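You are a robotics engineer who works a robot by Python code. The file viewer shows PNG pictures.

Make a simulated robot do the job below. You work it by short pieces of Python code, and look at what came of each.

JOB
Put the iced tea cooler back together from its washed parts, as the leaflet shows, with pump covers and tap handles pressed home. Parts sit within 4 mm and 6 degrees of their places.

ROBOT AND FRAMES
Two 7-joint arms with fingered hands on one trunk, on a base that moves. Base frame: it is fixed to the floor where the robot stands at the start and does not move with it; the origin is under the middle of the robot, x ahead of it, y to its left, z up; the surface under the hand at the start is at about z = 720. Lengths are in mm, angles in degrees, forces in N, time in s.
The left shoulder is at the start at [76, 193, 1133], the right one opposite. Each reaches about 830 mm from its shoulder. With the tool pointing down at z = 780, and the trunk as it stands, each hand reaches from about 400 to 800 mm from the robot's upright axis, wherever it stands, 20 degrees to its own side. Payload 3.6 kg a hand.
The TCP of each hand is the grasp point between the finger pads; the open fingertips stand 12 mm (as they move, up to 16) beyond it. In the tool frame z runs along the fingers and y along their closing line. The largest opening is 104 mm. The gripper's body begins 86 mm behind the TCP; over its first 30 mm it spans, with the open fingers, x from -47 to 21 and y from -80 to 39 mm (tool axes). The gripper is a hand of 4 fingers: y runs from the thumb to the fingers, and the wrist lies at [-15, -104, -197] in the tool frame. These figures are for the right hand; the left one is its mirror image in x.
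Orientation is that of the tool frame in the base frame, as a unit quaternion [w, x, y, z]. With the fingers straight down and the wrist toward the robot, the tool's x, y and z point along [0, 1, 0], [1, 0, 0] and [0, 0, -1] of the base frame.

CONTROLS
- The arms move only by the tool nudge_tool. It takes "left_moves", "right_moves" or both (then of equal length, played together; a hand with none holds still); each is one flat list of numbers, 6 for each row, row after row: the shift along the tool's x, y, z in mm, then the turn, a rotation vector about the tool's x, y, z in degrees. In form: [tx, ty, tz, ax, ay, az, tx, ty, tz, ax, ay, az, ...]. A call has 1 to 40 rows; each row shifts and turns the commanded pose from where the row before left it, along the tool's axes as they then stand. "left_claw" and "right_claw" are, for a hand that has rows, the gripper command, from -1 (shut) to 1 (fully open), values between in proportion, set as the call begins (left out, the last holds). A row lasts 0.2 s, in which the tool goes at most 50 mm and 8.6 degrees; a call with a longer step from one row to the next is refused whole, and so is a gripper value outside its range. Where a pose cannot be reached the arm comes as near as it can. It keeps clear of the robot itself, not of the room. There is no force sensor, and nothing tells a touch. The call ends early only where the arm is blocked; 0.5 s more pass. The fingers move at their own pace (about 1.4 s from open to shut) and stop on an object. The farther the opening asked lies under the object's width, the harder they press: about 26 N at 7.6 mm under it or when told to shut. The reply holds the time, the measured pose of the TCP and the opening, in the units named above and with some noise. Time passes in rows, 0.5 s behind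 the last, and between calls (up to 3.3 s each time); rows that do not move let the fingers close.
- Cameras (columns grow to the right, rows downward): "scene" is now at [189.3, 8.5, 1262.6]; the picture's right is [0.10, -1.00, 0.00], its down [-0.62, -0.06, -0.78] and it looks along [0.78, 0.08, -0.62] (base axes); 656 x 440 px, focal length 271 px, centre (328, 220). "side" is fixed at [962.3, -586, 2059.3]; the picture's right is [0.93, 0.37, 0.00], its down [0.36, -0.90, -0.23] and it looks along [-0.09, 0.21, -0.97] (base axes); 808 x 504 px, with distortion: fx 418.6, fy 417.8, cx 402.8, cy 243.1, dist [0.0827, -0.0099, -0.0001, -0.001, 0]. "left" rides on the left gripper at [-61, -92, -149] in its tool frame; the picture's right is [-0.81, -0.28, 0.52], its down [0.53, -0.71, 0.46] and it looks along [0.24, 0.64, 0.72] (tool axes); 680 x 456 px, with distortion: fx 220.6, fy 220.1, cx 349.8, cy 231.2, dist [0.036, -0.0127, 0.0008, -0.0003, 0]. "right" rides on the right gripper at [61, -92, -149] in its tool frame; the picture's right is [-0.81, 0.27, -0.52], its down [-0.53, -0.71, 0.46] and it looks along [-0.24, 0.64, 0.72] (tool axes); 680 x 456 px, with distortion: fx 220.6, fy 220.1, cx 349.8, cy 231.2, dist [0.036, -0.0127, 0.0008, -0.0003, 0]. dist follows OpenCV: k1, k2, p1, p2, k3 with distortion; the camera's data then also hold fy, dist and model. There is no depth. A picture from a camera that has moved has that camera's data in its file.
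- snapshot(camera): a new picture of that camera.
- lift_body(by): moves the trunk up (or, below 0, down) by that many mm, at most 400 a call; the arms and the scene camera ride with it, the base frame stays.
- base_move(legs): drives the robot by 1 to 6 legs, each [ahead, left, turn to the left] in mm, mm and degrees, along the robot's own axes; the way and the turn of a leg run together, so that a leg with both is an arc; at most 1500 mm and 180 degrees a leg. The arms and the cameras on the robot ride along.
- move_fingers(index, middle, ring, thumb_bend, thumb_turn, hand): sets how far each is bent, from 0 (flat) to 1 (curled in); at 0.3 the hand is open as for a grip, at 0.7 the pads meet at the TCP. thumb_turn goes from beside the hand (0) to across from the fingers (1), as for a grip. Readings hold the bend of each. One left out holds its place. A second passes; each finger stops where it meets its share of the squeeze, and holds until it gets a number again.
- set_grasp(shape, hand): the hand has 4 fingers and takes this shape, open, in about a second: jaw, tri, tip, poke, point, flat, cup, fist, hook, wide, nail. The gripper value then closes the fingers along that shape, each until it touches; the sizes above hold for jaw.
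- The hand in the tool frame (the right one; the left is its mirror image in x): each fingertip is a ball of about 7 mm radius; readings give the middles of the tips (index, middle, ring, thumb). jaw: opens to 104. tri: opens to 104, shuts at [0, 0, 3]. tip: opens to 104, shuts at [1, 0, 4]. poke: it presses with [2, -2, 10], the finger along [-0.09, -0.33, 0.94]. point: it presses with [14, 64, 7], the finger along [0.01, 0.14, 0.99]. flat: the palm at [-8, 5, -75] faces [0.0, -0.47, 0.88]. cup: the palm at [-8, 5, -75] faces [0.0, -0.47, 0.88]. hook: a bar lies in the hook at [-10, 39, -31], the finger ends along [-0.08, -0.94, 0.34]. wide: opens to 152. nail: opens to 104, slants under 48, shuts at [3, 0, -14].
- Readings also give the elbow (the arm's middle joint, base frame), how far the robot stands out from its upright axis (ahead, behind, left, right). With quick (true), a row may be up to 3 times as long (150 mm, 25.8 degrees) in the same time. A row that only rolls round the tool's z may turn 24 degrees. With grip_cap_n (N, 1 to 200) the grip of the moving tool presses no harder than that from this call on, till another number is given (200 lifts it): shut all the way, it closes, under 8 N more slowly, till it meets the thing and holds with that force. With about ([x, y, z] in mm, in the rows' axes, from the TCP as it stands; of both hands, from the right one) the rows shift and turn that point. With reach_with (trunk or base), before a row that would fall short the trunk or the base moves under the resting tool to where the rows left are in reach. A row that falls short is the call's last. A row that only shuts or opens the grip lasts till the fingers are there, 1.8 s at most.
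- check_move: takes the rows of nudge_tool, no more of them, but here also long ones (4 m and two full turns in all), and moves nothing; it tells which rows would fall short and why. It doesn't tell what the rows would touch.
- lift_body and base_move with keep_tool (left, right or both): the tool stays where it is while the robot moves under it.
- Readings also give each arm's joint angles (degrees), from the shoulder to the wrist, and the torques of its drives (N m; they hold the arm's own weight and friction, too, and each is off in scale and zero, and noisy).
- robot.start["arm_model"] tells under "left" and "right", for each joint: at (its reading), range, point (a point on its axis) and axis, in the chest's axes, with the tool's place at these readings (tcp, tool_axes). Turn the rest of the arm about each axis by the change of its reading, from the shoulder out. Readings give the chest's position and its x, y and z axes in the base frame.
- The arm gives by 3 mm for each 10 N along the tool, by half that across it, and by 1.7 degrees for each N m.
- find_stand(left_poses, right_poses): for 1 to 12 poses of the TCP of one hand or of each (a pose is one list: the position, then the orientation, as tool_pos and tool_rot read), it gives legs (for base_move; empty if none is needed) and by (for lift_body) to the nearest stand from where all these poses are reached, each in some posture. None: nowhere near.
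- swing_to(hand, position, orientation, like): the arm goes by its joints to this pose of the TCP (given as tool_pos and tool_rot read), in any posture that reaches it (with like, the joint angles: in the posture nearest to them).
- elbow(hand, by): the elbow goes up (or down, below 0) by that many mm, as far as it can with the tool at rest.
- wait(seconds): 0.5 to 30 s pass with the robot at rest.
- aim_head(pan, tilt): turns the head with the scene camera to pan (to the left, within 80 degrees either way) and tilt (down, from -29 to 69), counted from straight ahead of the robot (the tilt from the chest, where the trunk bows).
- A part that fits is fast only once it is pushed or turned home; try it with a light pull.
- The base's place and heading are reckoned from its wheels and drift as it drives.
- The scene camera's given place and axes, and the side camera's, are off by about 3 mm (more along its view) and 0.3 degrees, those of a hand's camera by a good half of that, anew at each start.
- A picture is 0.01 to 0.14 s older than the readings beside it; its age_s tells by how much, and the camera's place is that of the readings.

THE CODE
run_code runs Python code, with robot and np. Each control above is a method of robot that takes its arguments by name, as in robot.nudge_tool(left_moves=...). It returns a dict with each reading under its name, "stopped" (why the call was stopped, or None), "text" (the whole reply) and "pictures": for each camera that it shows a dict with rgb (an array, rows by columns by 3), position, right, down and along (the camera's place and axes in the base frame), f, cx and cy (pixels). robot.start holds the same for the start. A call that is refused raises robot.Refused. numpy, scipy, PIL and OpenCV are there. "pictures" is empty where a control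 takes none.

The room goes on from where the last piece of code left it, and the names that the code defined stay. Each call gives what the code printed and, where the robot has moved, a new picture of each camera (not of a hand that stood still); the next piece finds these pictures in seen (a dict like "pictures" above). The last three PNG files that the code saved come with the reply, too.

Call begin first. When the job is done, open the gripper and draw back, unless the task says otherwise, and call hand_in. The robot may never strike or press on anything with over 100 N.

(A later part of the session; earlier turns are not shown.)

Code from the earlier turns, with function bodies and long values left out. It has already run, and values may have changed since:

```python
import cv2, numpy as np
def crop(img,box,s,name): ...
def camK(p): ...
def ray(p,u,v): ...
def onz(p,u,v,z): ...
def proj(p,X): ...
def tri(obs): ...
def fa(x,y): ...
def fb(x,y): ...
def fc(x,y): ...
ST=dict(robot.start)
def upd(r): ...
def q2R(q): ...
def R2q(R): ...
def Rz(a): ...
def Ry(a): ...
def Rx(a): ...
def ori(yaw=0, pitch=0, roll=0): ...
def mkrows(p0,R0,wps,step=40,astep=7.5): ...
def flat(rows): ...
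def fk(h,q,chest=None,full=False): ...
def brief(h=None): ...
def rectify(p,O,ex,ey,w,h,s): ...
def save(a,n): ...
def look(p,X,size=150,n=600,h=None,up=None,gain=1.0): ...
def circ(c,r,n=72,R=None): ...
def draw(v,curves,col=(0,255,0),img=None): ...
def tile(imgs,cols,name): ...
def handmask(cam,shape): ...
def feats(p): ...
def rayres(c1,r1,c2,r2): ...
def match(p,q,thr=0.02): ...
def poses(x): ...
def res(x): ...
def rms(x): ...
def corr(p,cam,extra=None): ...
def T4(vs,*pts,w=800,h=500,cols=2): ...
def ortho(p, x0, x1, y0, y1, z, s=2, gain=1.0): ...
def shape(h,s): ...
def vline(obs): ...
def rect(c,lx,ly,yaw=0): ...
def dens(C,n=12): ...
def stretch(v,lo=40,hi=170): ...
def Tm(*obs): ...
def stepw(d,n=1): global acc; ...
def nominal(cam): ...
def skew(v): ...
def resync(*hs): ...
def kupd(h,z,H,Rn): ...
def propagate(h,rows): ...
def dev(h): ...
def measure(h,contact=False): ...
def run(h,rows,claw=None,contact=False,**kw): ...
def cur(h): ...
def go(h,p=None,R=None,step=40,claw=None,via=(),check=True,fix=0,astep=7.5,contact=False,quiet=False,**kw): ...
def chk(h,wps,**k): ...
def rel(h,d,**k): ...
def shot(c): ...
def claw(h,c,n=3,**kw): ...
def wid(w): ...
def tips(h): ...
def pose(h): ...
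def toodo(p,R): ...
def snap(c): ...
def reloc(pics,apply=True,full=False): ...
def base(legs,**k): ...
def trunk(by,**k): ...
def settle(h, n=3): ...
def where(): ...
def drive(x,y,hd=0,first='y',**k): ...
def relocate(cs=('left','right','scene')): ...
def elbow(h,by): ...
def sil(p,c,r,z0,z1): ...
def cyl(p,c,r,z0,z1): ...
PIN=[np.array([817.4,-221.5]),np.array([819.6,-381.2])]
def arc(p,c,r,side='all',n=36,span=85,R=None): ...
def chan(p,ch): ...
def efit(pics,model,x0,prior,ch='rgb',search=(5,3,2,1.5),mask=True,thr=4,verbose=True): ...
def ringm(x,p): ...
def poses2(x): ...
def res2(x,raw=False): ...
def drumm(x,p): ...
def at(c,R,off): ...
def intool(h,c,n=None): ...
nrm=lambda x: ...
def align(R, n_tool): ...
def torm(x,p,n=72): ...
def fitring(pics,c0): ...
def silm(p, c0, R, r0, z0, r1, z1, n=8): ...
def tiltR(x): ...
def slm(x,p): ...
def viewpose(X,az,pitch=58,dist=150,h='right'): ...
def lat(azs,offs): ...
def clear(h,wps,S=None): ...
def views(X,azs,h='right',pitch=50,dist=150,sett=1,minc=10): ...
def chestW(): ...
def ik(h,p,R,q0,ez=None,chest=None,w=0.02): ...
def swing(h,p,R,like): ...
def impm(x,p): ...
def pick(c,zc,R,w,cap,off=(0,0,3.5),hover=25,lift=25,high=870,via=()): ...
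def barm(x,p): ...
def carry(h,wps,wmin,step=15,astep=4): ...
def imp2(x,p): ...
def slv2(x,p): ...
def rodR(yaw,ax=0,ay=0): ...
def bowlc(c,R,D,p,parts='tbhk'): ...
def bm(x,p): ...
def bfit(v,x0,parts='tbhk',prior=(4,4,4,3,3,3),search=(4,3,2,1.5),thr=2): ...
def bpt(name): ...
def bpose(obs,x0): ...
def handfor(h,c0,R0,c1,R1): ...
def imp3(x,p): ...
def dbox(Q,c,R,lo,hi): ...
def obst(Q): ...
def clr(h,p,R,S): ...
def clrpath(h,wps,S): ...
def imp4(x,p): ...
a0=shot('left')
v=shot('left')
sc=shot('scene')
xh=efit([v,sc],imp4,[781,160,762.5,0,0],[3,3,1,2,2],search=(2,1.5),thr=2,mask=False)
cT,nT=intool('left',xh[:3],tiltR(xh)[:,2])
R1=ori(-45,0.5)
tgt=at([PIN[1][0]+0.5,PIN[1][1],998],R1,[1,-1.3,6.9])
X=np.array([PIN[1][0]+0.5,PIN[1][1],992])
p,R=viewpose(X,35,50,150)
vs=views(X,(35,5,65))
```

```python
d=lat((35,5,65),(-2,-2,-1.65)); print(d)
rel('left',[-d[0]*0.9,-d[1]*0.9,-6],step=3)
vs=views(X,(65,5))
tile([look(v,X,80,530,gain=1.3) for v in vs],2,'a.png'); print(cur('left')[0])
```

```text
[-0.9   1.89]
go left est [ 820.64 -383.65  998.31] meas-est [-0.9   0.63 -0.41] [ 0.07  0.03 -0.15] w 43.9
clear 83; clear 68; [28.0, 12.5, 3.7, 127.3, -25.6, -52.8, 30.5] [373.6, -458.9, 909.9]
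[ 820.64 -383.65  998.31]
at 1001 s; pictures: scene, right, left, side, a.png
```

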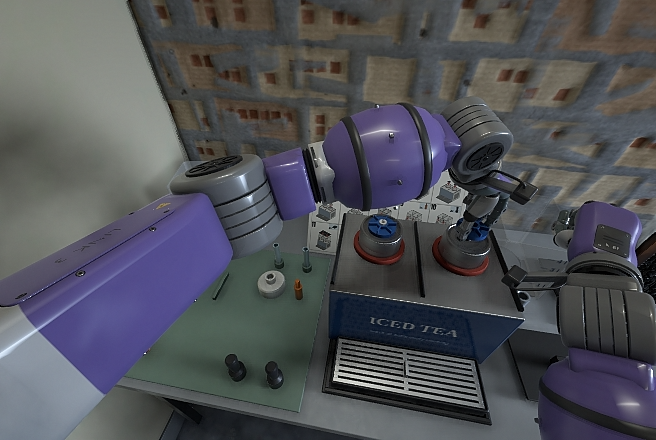

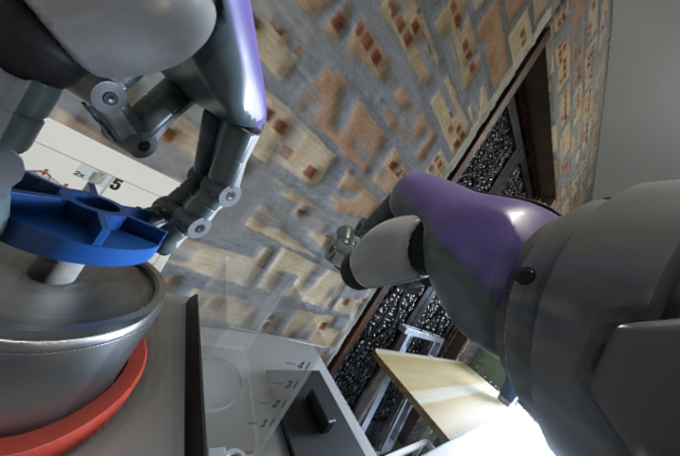

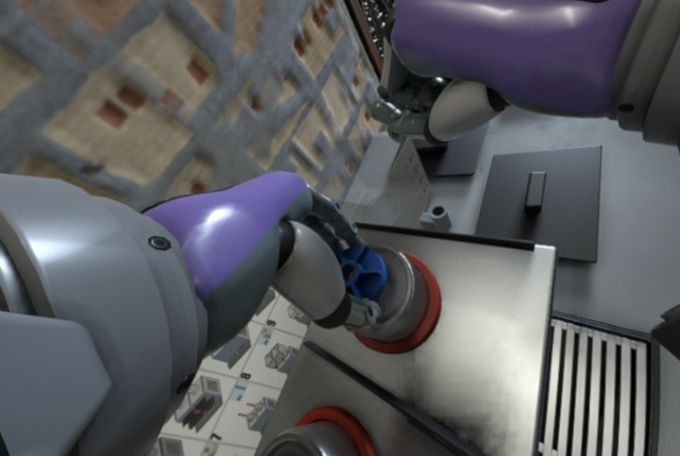

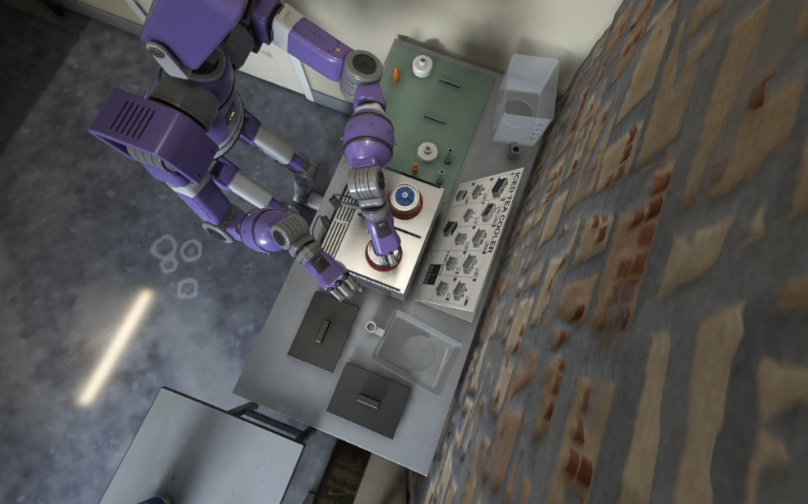

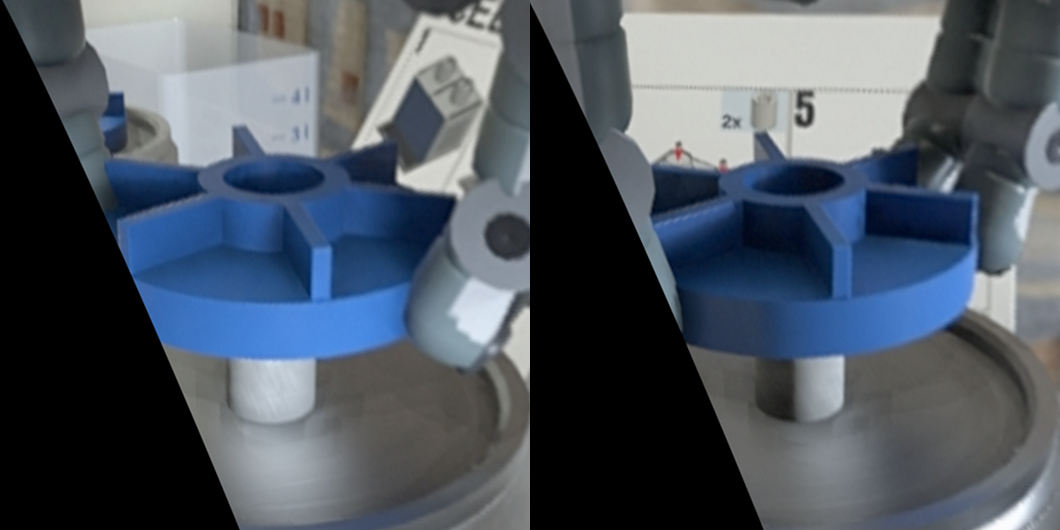

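```python
rel('left',[-0.3,-0.8,-1],step=3)
ims=[look(shot('right'),X,80,400,gain=1.3)]
for i in range(3):
    rel('left',[0,0,-2.3],step=1.2,contact=True); ims.append(look(shot('right'),X,80,400,gain=1.3)); print(ST['left_fingertips'])
tile(ims,4,'a.png')
```

```text
go left est [ 820.44 -384.34  997.23] meas-est [ 0.5   0.41 -0.24] [-0.02  0.22  0.  ] w 44.3
go left est [ 820.44 -384.34  994.93] meas-est [ 0.2   0.72 -0.04] [-0.08  0.07  0.  ] w 44.3
[[-8.7, 28.2, 4.1], [8.9, 29.5, 4.4], [25.2, -4.1, -65.7], [0.7, -31.7, 3.1]]
go left est [ 820.44 -384.34  992.63] meas-est [-1.51 -0.28  0.86] [-0.08  0.07  0.  ] w 44.3
[[-8.7, 28.2, 4.1], [8.9, 29.5, 4.4], [25.2, -4.1, -65.7], [0.7, -31.7, 3.1]]
go left est [ 820.44 -384.34  990.33] meas-est [-0.5   0.02  1.36] [-0.08  0.07  0.  ] w 44.3
[[-8.7, 28.2, 4.1], [8.9, 29.5, 4.4], [25.2, -4.1, -65.7], [0.7, -31.7, 3.1]]
at 1003 s; pictures: scene, left, side, a.png
```

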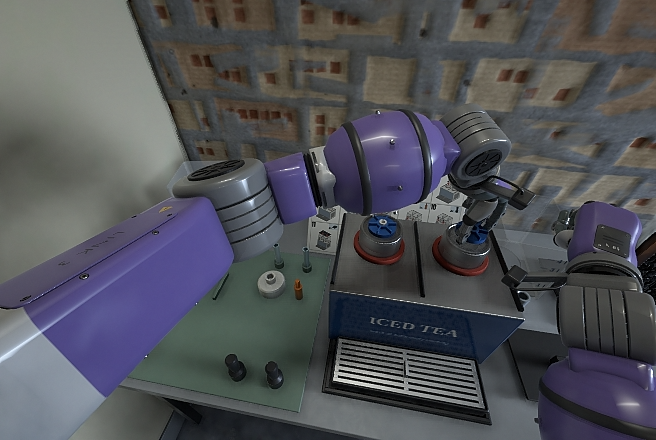

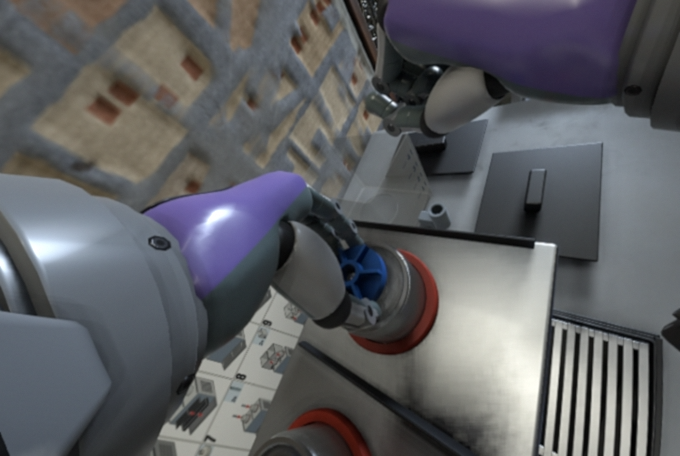

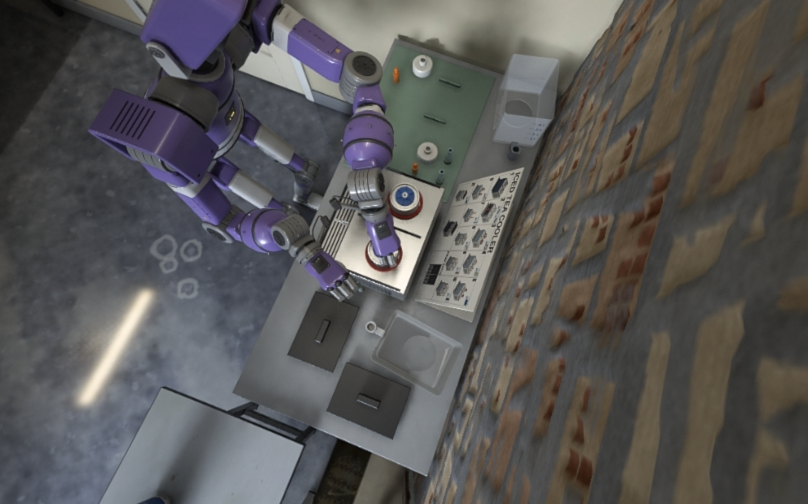

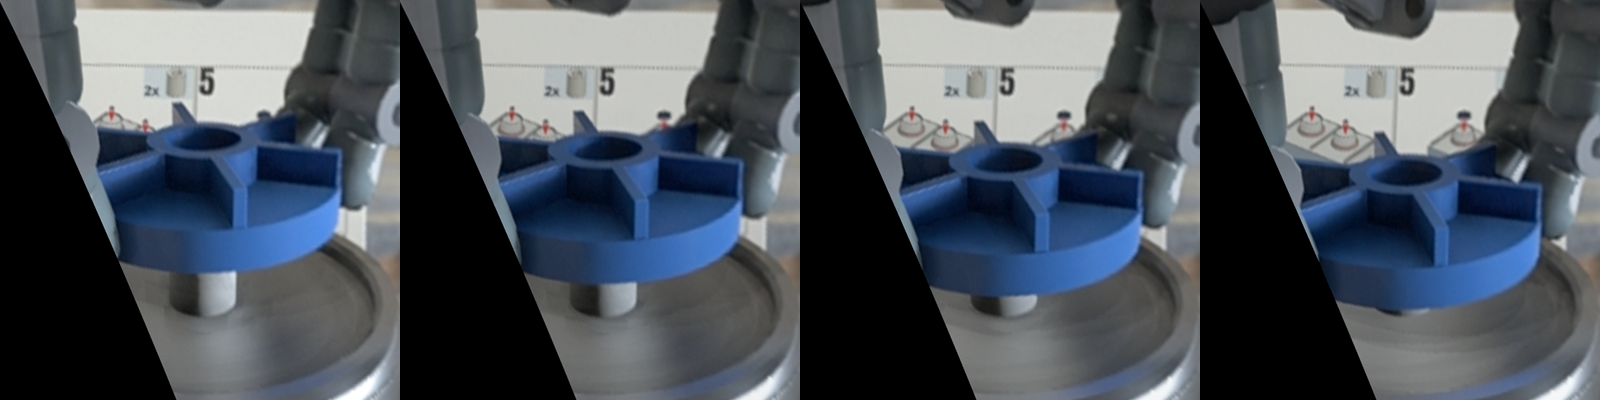

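```python
rel('left',[0,0,-7.5],step=1.5,contact=True); ims=[look(shot('right'),X,90,400,gain=1.3)]
claw('left',wid(66),5,contact=True); ims.append(look(shot('right'),X,90,400,gain=1.3))
rel('left',[0,0,40],step=8)
ims.append(look(shot('right'),X,90,400,gain=1.3)); ims.append(look(shot('left'),X-[0,0,12],100,400,gain=1.3))
tile(ims,4,'a.png')
```

```text
go left est [ 820.44 -384.34  982.83] meas-est [-0.   -0.08  0.86] [-0.08  0.07  0.  ] w 44.3
go left est [ 820.23 -384.58 1022.85] meas-est [-0.4  -0.44  0.04] [-0.07  0.05  0.  ] w 65.9
at 1009 s; pictures: scene, left, side, a.png
```

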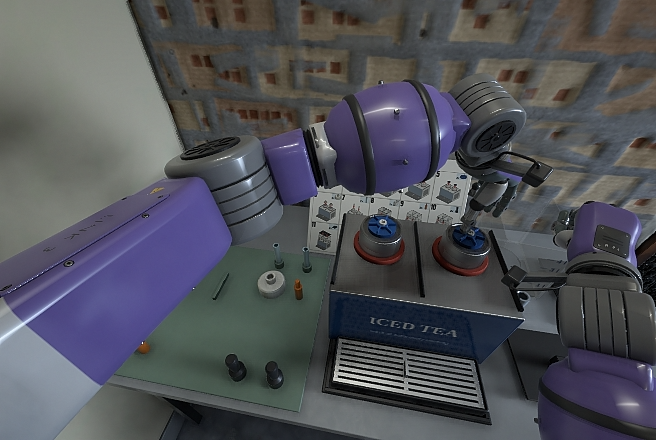

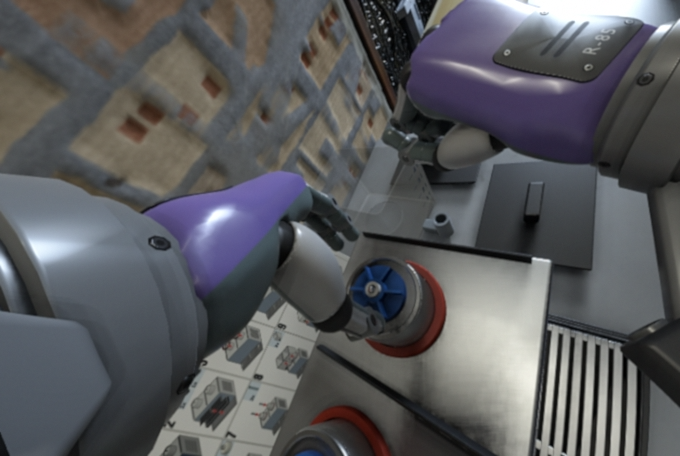

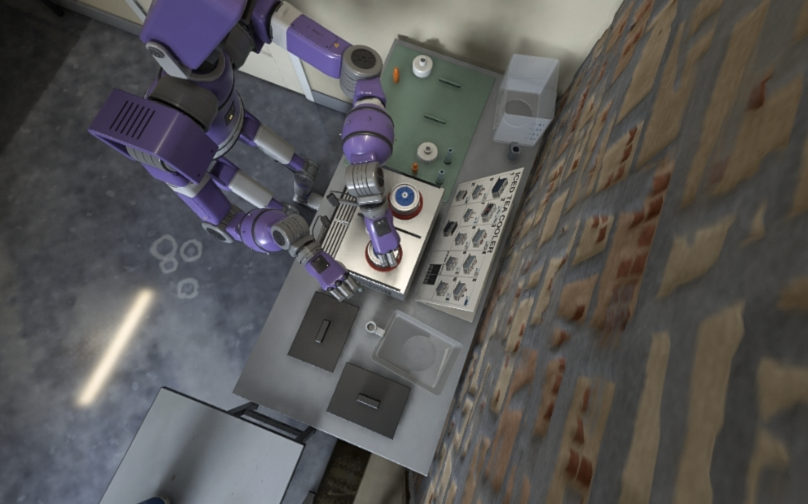

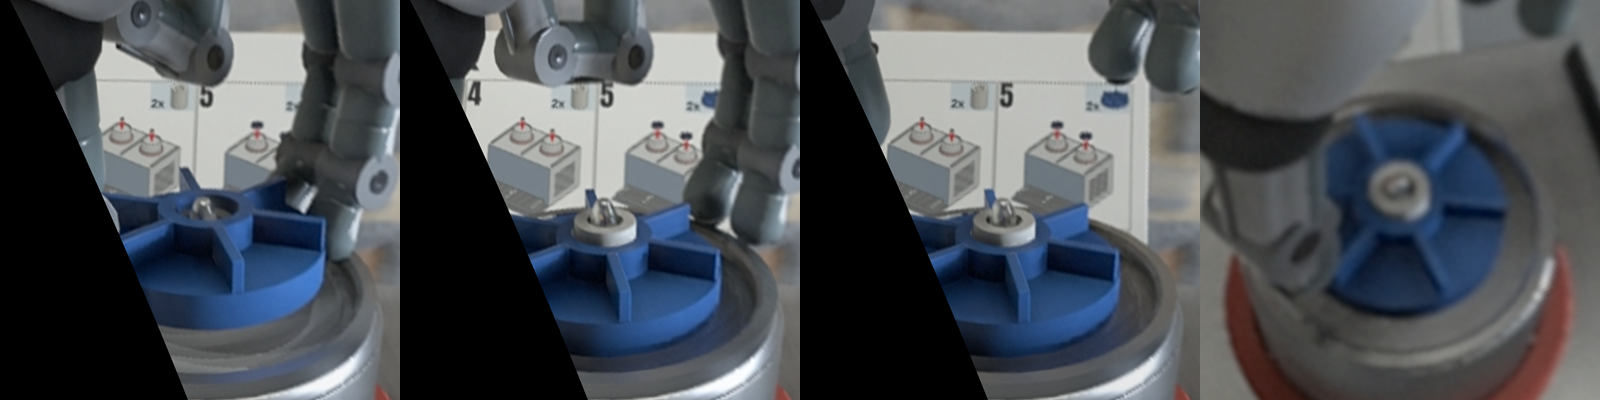

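```python
rel('left',[0,0,25]); go('right',[760,-640,1080],ori(-10,40))
go('left',[800,60,1000],ori(-30,5),via=[(np.array([810,-200,1050.]),R1),(np.array([810,0,1040.]),ori(-40,3))],claw=wid(90))
Cv=[]
for p,R in (([790,110,860],ori(-30,10)),([800,130,850],ori(15,20)),([770,110,850],ori(-65,15))):
    go('left',p,R,step=30,astep=6); settle('left',2); Cv.append(shot('left')); print(ST['left_elbow'],ST['stands out'])
XC=np.array([804,30,750.])
tile([look(v,XC,130,530,gain=1.2) for v in Cv],3,'a.png')
```

```text
go left est [ 820.41 -384.54 1047.89] meas-est [ 0.23 -0.09  0.31] [-0.05  0.02  0.01] w 65.9
go right est [ 759.87 -640.48 1080.54] meas-est [-0.15 -0.46  0.45] [-0.1   0.    0.13] w 96.4
go left est [ 800.62   59.98 1000.2 ] meas-est [ 0.21 -0.01  0.1 ] [-0.09 -0.13 -0.03] w 90.6
go left est [788.79 110.12 860.65] meas-est [-0.72  0.11  0.45] [-0.06 -0.05  0.21] w 90.6
[417.7, 286.1, 1136.0] [592.0, 260.0, 548.0, 518.0]
go left est [800.13 129.54 850.7 ] meas-est [ 0.13 -0.47  0.69] [ 0.08 -0.03  0.07] w 90.6
[400.5, 261.0, 1064.9] [599.0, 260.0, 535.0, 518.0]
go left est [769.86 110.31 850.31] meas-est [-0.09  0.2   0.19] [-0.2  -0.02 -0.14] w 90.6
[426.0, 234.7, 1040.6] [553.0, 260.0, 537.0, 517.0]
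at 1028 s; pictures: scene, right, left, side, a.png
```

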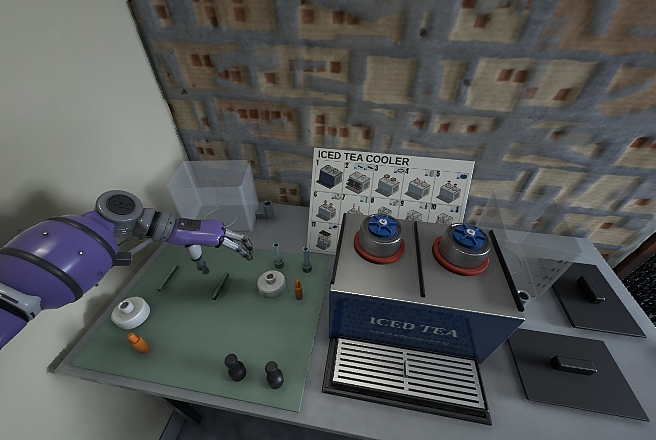

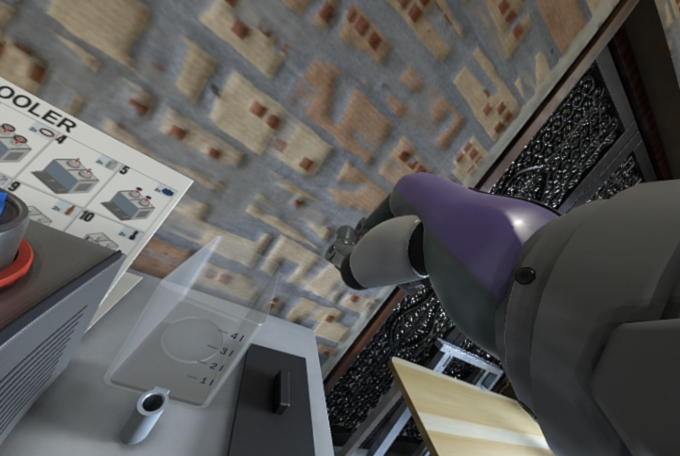

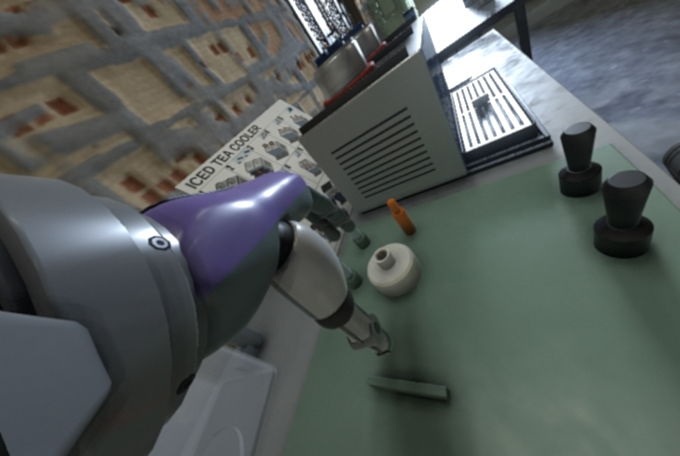

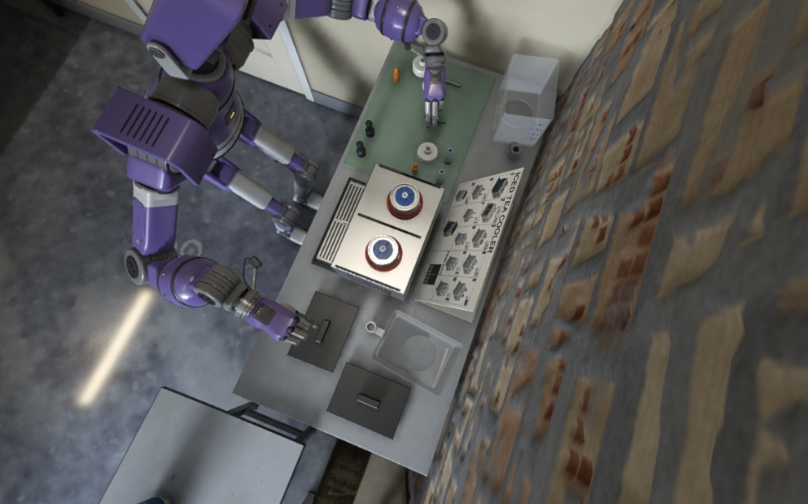

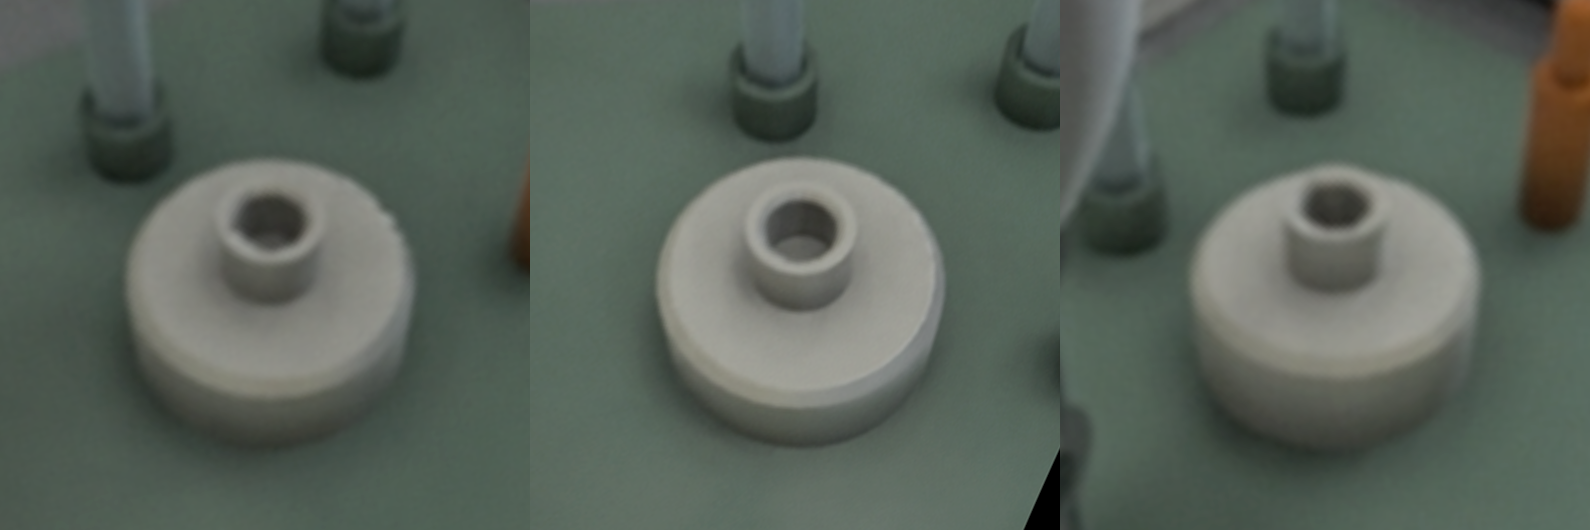

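```python
def covc(c,R,D,p,parts='bfsi'):
    r,hb,rt,H,ri,rs=D; e=R[:,2]; out=[]
    if 'b' in parts: out.append(arc(p,c,r,'near',n=24,span=70,R=R))
    if 'f' in parts: out.append(arc(p,c+e*hb,rt,'far',n=24,span=60,R=R))
    if 's' in parts: out+=silm(p,c,R,r,3,r,hb-5)
    if 'i' in parts: out.append(arc(p,c+e*H,ri,'all',n=14,R=R))
    if 'g' in parts: out.append(arc(p,c+e*hb,rs,'near',n=12,span=60,R=R))
    return out
cm=lambda x,p: covc(np.array([x[0],x[1],725.5]),np.eye(3),x[2:],p,'bfsig')
xc=efit(Cv,cm,[804,29,35,26,33,43,8.5,12],[3,3,2,4,2,4,1,1],search=(4,3,2,1.5),thr=2)
tile([draw(look(v,XC,130,530,gain=1.2),cm(xc,v)) for v in Cv],3,'a.png')
```

```text
fit [801.36  29.14  35.44  27.93  32.75  44.75   8.19  12.31] n [99, 99, 103] med [0.3, 0.29, 0.14]
at 1028 s; pictures: a.png
```

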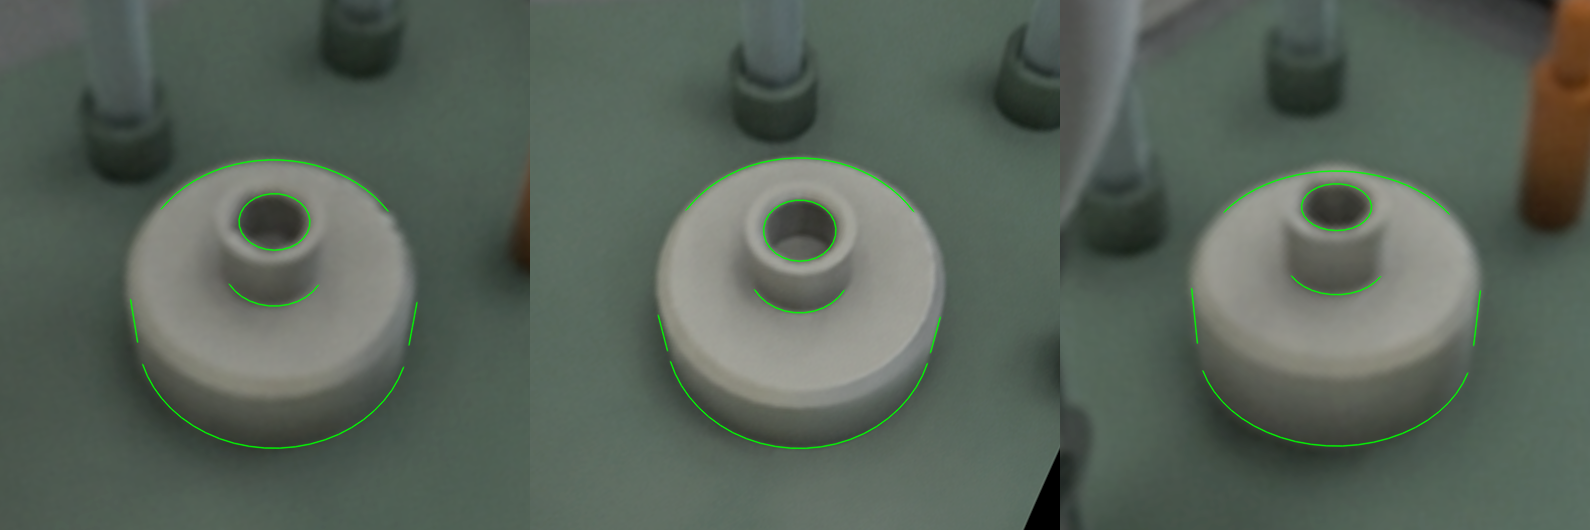

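```python
CD=xc[2:].copy(); R1=ori(-45,0)
r4=pick([801.3,29.4],741,R1,86,12,high=850,hover=40,lift=30)
v,sc=r4[2],r4[3]
cm2=lambda x,p: covc(x[:3],tiltR(x),CD,p,'bfsig')
xh=efit([v,sc],cm2,[800,31,755.5,0,0],[3,3,1,2,2],search=(3,2,1.5),thr=2,mask=False); cT,nT=intool('left',xh[:3],tiltR(xh)[:,2]); print(cT,nT)
tile([look(r4[1],XC,130,530,gain=1.2)]+[draw(look(q,XC+[0,0,30],130,530,gain=1.2),cm2(xh,q)) for q in (v,sc)],3,'a.png')
```

```text
[[-9.2, 49.7, 4.8], [9.0, 50.0, 3.7], [24.6, -7.4, -56.2], [0.0, -50.3, 3.1]] [460.5, 199.6, 1018.1]
go left est [801.3  29.4 744.5] meas-est [-0.42 -0.33 -2.1 ] [0.17 0.19 0.12] w 86.8
62.5 [[-8.9, 36.1, 3.6], [9.8, 36.6, 2.9], [24.7, -5.3, -64.4], [0.0, -41.7, 3.0]] (array([-0.31,  0.07, -1.6 ]), array([0.21, 0.09, 0.27]))
go left est [801.39  29.7  774.66] meas-est [0.2  0.56 0.34] [0.18 0.07 0.22] w 62.5
62.5 [[-8.9, 36.1, 3.6], [9.8, 36.6, 2.9], [24.9, -4.2, -64.6], [0.0, -41.7, 3.0]]
fit [800.63  31.97 755.16   0.2    0.14] n [80, 96] med [0.31, 0.11]
[ 0.8  -2.24 19.52] [-0.  0. -1.]
at 1039 s; pictures: scene, left, side, a.png
```

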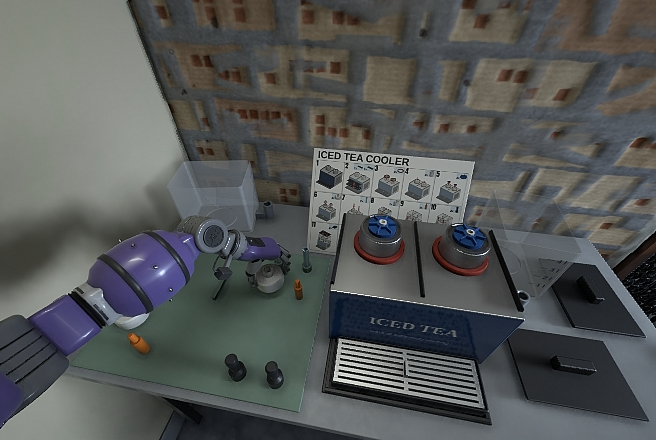

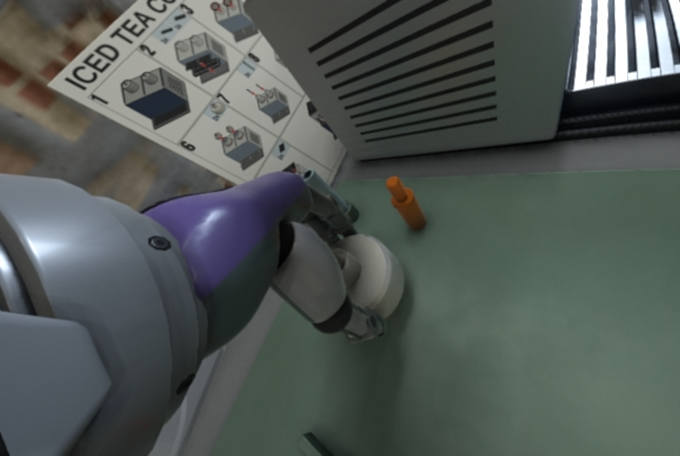

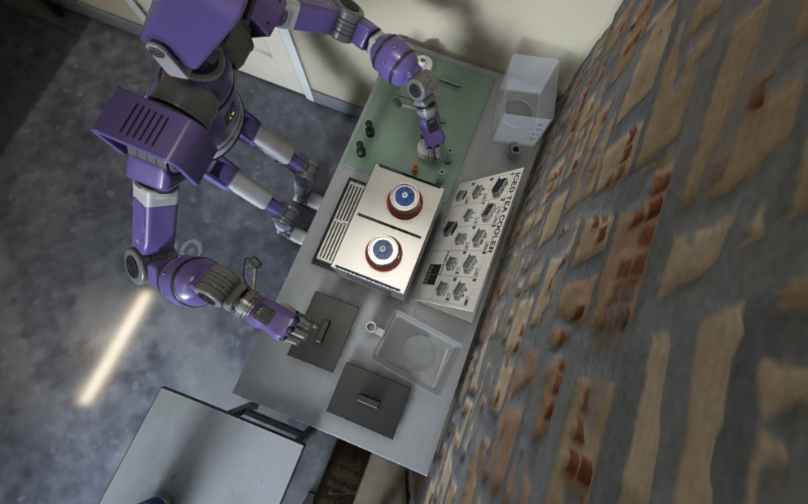

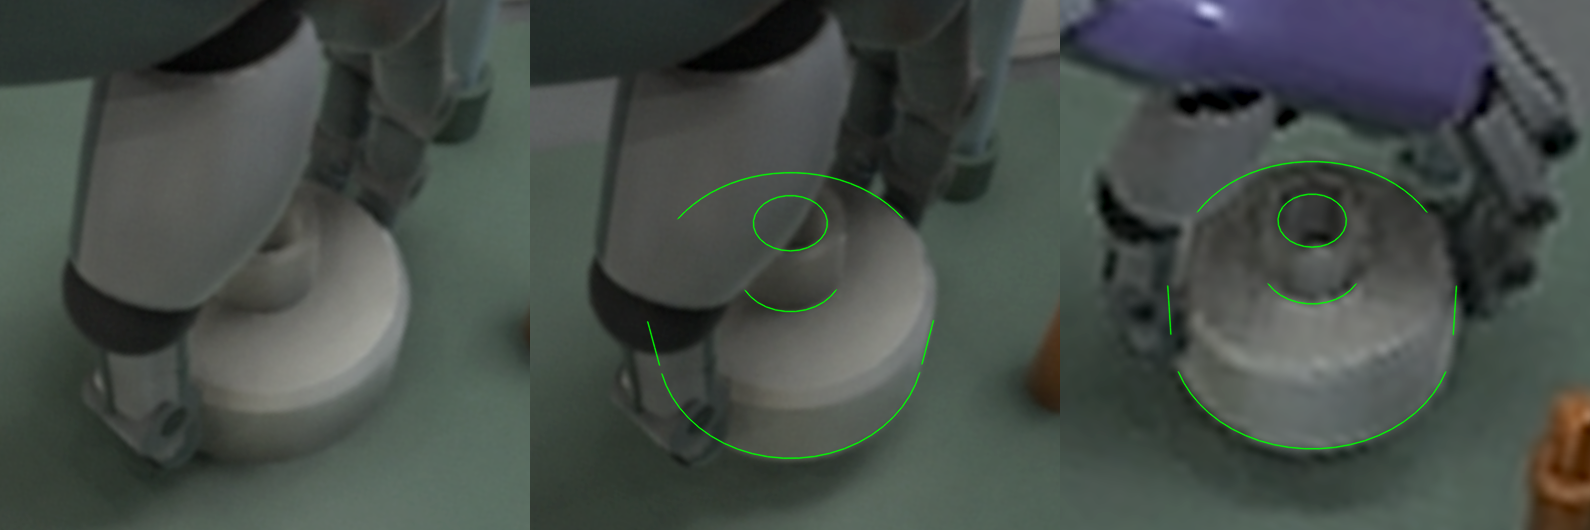

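```python
tgt=at([820.2,-382.3,1000],R1,cT)
carry('left',[(np.array([801,30,900.]),R1),(np.array([810,20,1050.]),R1),(np.array([815,-220,1055.]),R1),(tgt+[0,0,25],R1),(tgt,R1)],58,step=25)
X=np.array([PIN[1][0]+0.5,PIN[1][1],980])
p,R=viewpose(X,35,50,170); print(p, clear('right',[(p+[0,-50,40],R),(p,R)]))
go('right',p+[0,-50,40],R)
rel('left',[0,0,-8],step=4)
vs=views(X,(35,5,65),dist=170)
tile([look(v,X,110,530,gain=1.3) for v in vs],3,'a.png'); print(cur('left')[0])
```

```text
[800.19  29.73 899.28] 62.5 [[-8.9, 36.1, 3.6], [9.8, 36.6, 2.9], [0.0, -41.7, 3.0]]
[ 809.2    19.52 1051.  ] 62.2 [[-7.7, 36.1, 3.7], [9.8, 36.6, 2.9], [-0.7, -42.1, 2.7]]
[ 815.48 -220.29 1055.62] 62.2 [[-7.7, 36.1, 3.7], [7.6, 35.5, 4.1], [-0.3, -42.1, 3.3]]
[ 822.76 -384.8  1044.78] 63.5 [[-9.0, 36.3, 3.9], [7.6, 35.5, 4.1], [-0.3, -42.1, 3.3]]
[ 820.45 -384.37 1018.94] 63.4 [[-9.0, 36.3, 3.9], [7.6, 35.5, 4.1], [-0.7, -42.3, 3.0]]
[ 869.8  -519.28 1022.16] 90.46830471081157
go right est [ 869.71 -569.36 1063.14] meas-est [-0.04 -0.1   0.76] [-0.07  0.14  0.11] w 96.4
go left est [ 820.72 -384.49 1010.93] meas-est [ 0.91 -0.34 -0.03] [-0.09  0.07  0.  ] w 63.1
clear 90; clear 86; clear 75; [95.8, 62.6, -89.1, 77.0, 31.0, 23.2, 50.6] [487.2, -653.4, 1157.2]
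[ 820.72 -384.49 1010.93]
at 1058 s; pictures: scene, right, left, side, a.png
```

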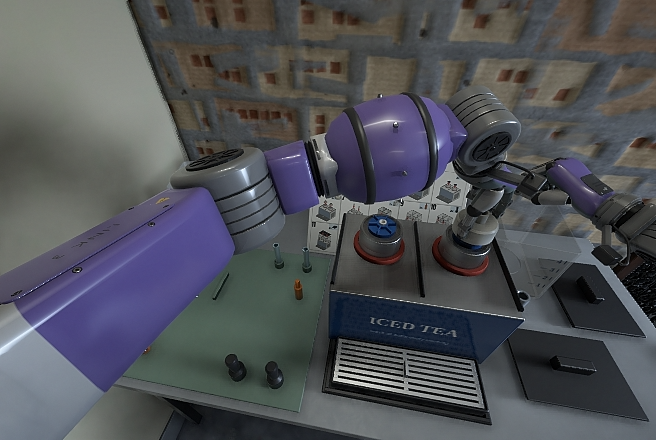

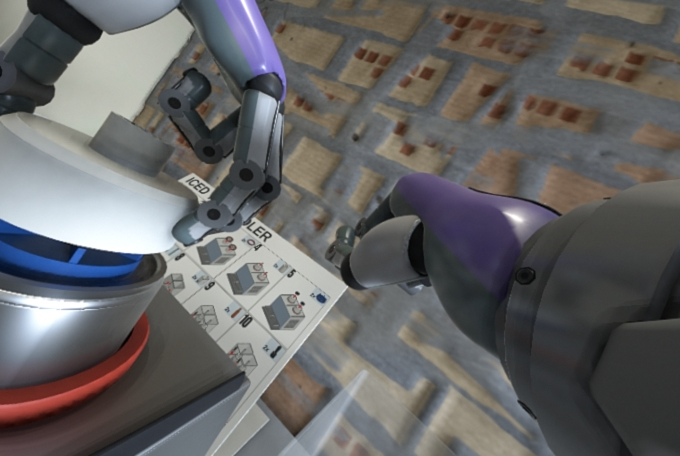

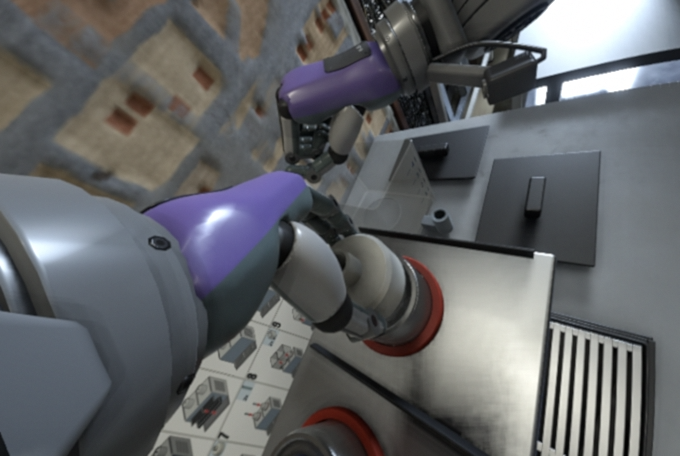

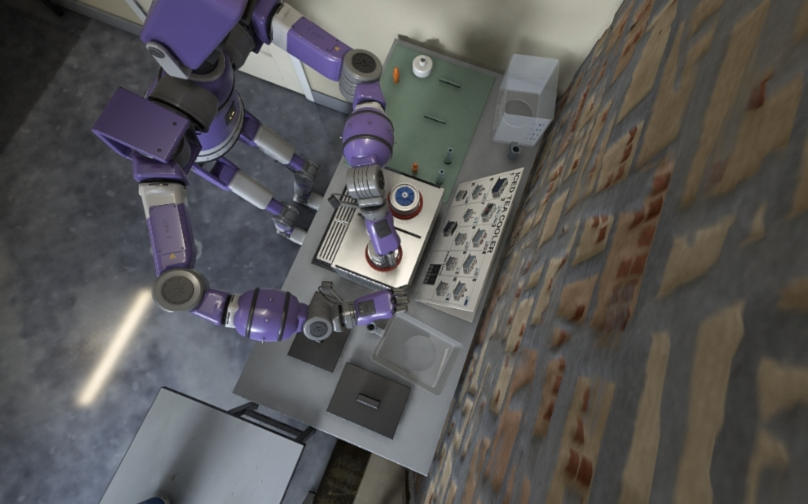

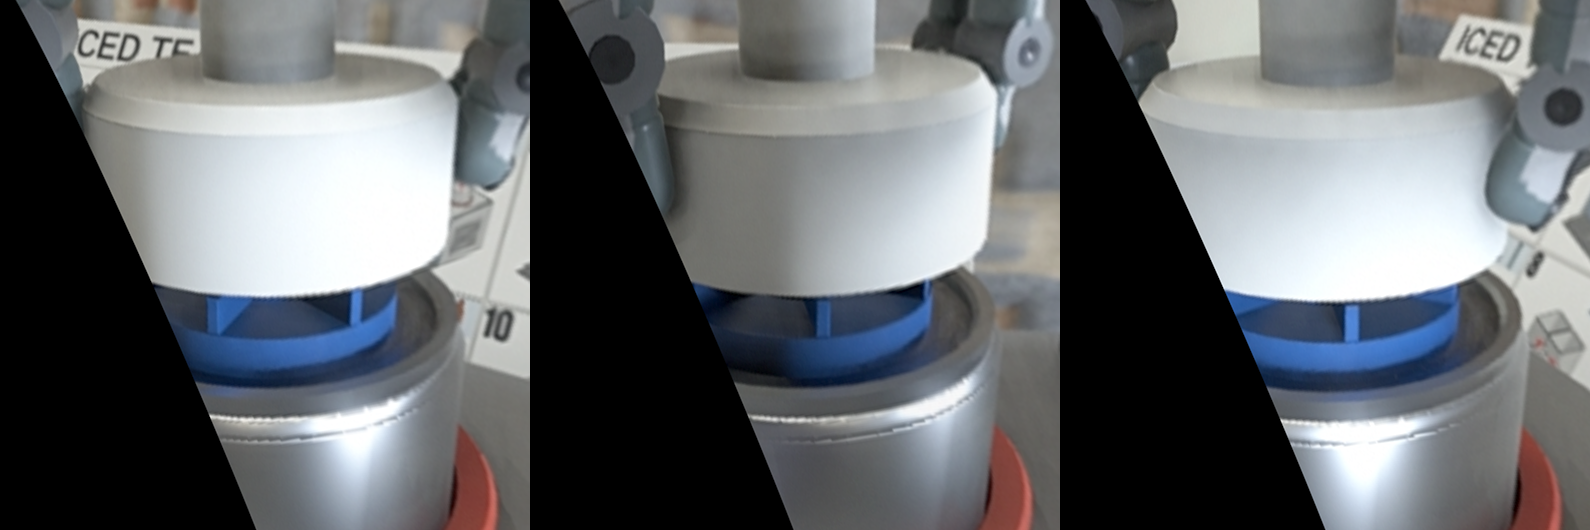

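```python
rel('left',[-0.2,1.0,-16],step=3,contact=True)
X=np.array([PIN[1][0]+0.5,PIN[1][1],976])
vs=views(X,(65,35,0),dist=170)
ims=[]
for v in vs:
    r_=look(v,X,110,530)['right']; ims.append(look(v,X+r_*20,60,530,gain=1.3))
tile(ims,3,'a.png'); print(cur('left')[0],ST['left_fingertips'])
```

```text
go left est [ 820.52 -383.49  994.93] meas-est [0.92 0.66 0.77] [-0.09  0.07  0.  ] w 62.7
clear 89; clear 85; clear 82; [23.4, 9.5, 1.8, 131.4, -35.3, -54.9, 34.8] [348.8, -442.3, 901.0]
[ 820.52 -383.49  994.93] [[-9.0, 36.3, 3.9], [7.6, 35.5, 4.1], [25.3, -3.3, -65.8], [-0.7, -42.3, 3.0]]
at 1067 s; pictures: scene, right, left, side, a.png
```

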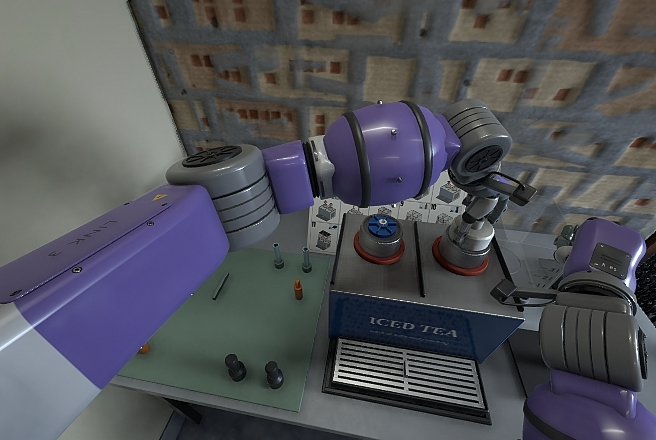

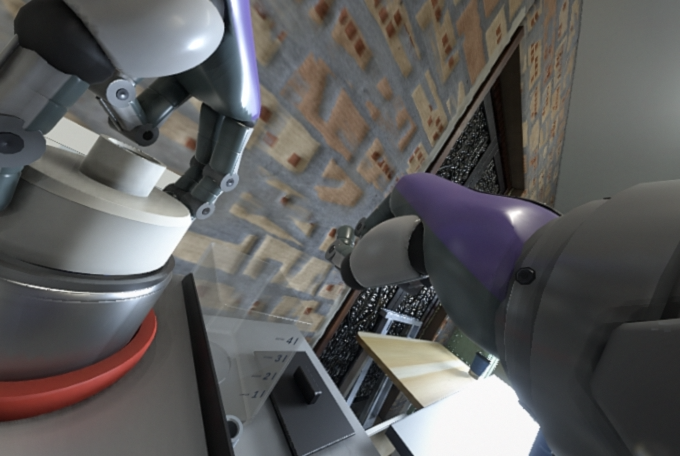

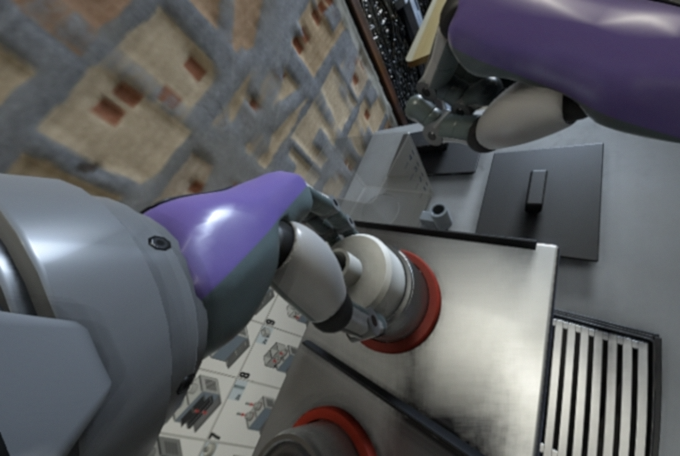

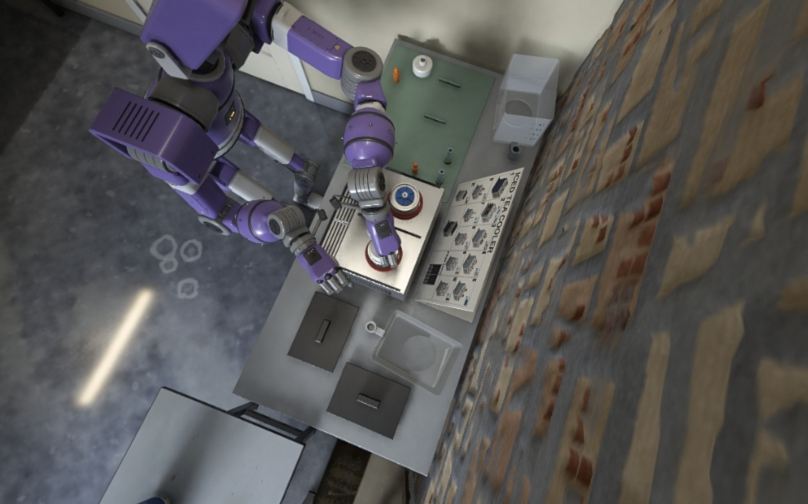

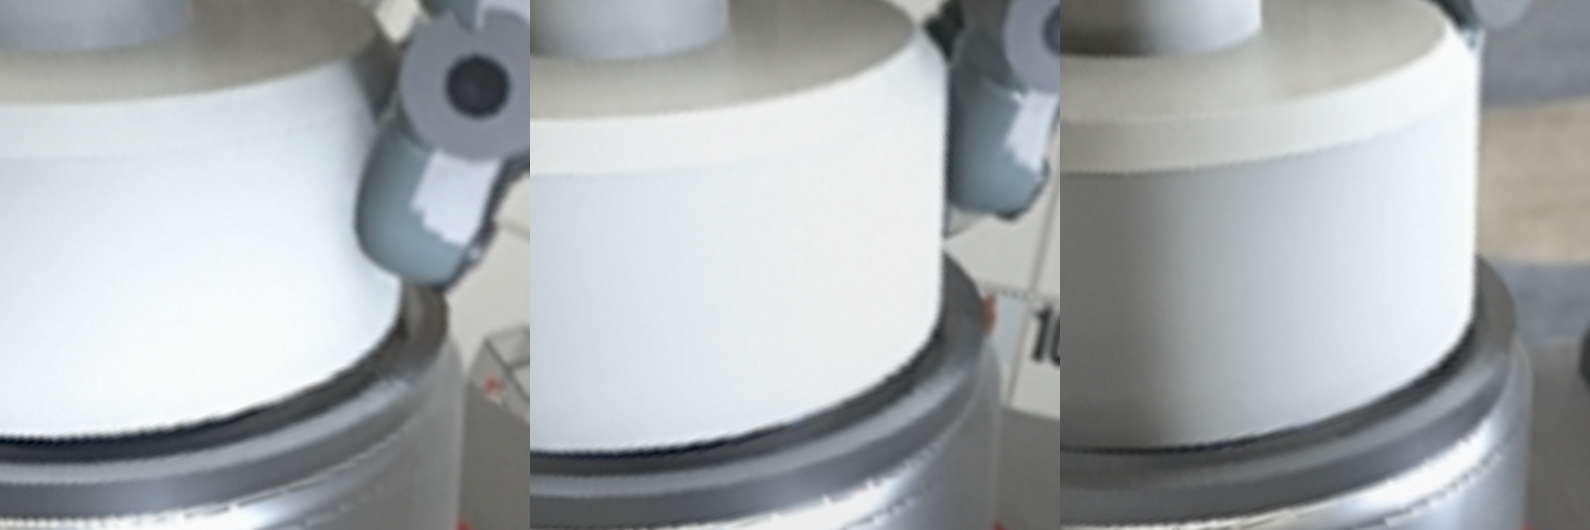

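```python
def lk(n=400,size=100,dz=8):
    v=shot('right'); r_=look(v,X,110,530)['right']; return look(v,X+r_*8+[0,0,dz],size,n,gain=1.3)
ims=[lk()]
for i in range(3):
    rel('left',[0,0,-2.2],step=1.2,contact=True); ims.append(lk()); print(ST['left_fingertips'],ST['left_joint torques'])
tile(ims,4,'a.png')
```

```text
go left est [ 820.52 -383.49  992.73] meas-est [-0.09 -1.44  0.57] [-0.09  0.07  0.  ] w 62.7
[[-9.0, 36.3, 3.9], [7.6, 35.5, 4.1], [25.3, -3.3, -65.8], [-0.7, -42.3, 3.0]] [11.59, -0.93, 4.12, 1.39, -0.38, 0.99, 0.09]
go left est [ 820.52 -383.49  990.53] meas-est [ 0.22  0.46 -0.13] [-0.04 -0.04  0.  ] w 62.7
[[-9.0, 36.3, 3.9], [7.6, 35.5, 4.1], [25.3, -3.3, -65.8], [-0.7, -42.3, 3.0]] [11.6, -0.28, 4.12, 2.28, -0.3, 0.97, 0.14]
go left est [ 820.52 -383.49  988.33] meas-est [0.22 0.46 1.57] [-0.09  0.07  0.  ] w 62.6
[[-9.0, 36.3, 3.9], [7.6, 35.5, 4.1], [25.3, -3.3, -65.8], [-0.7, -42.3, 3.0]] [10.95, -0.92, 3.89, 1.63, -0.22, 0.64, 0.03]
at 1070 s; pictures: scene, left, side, a.png
```

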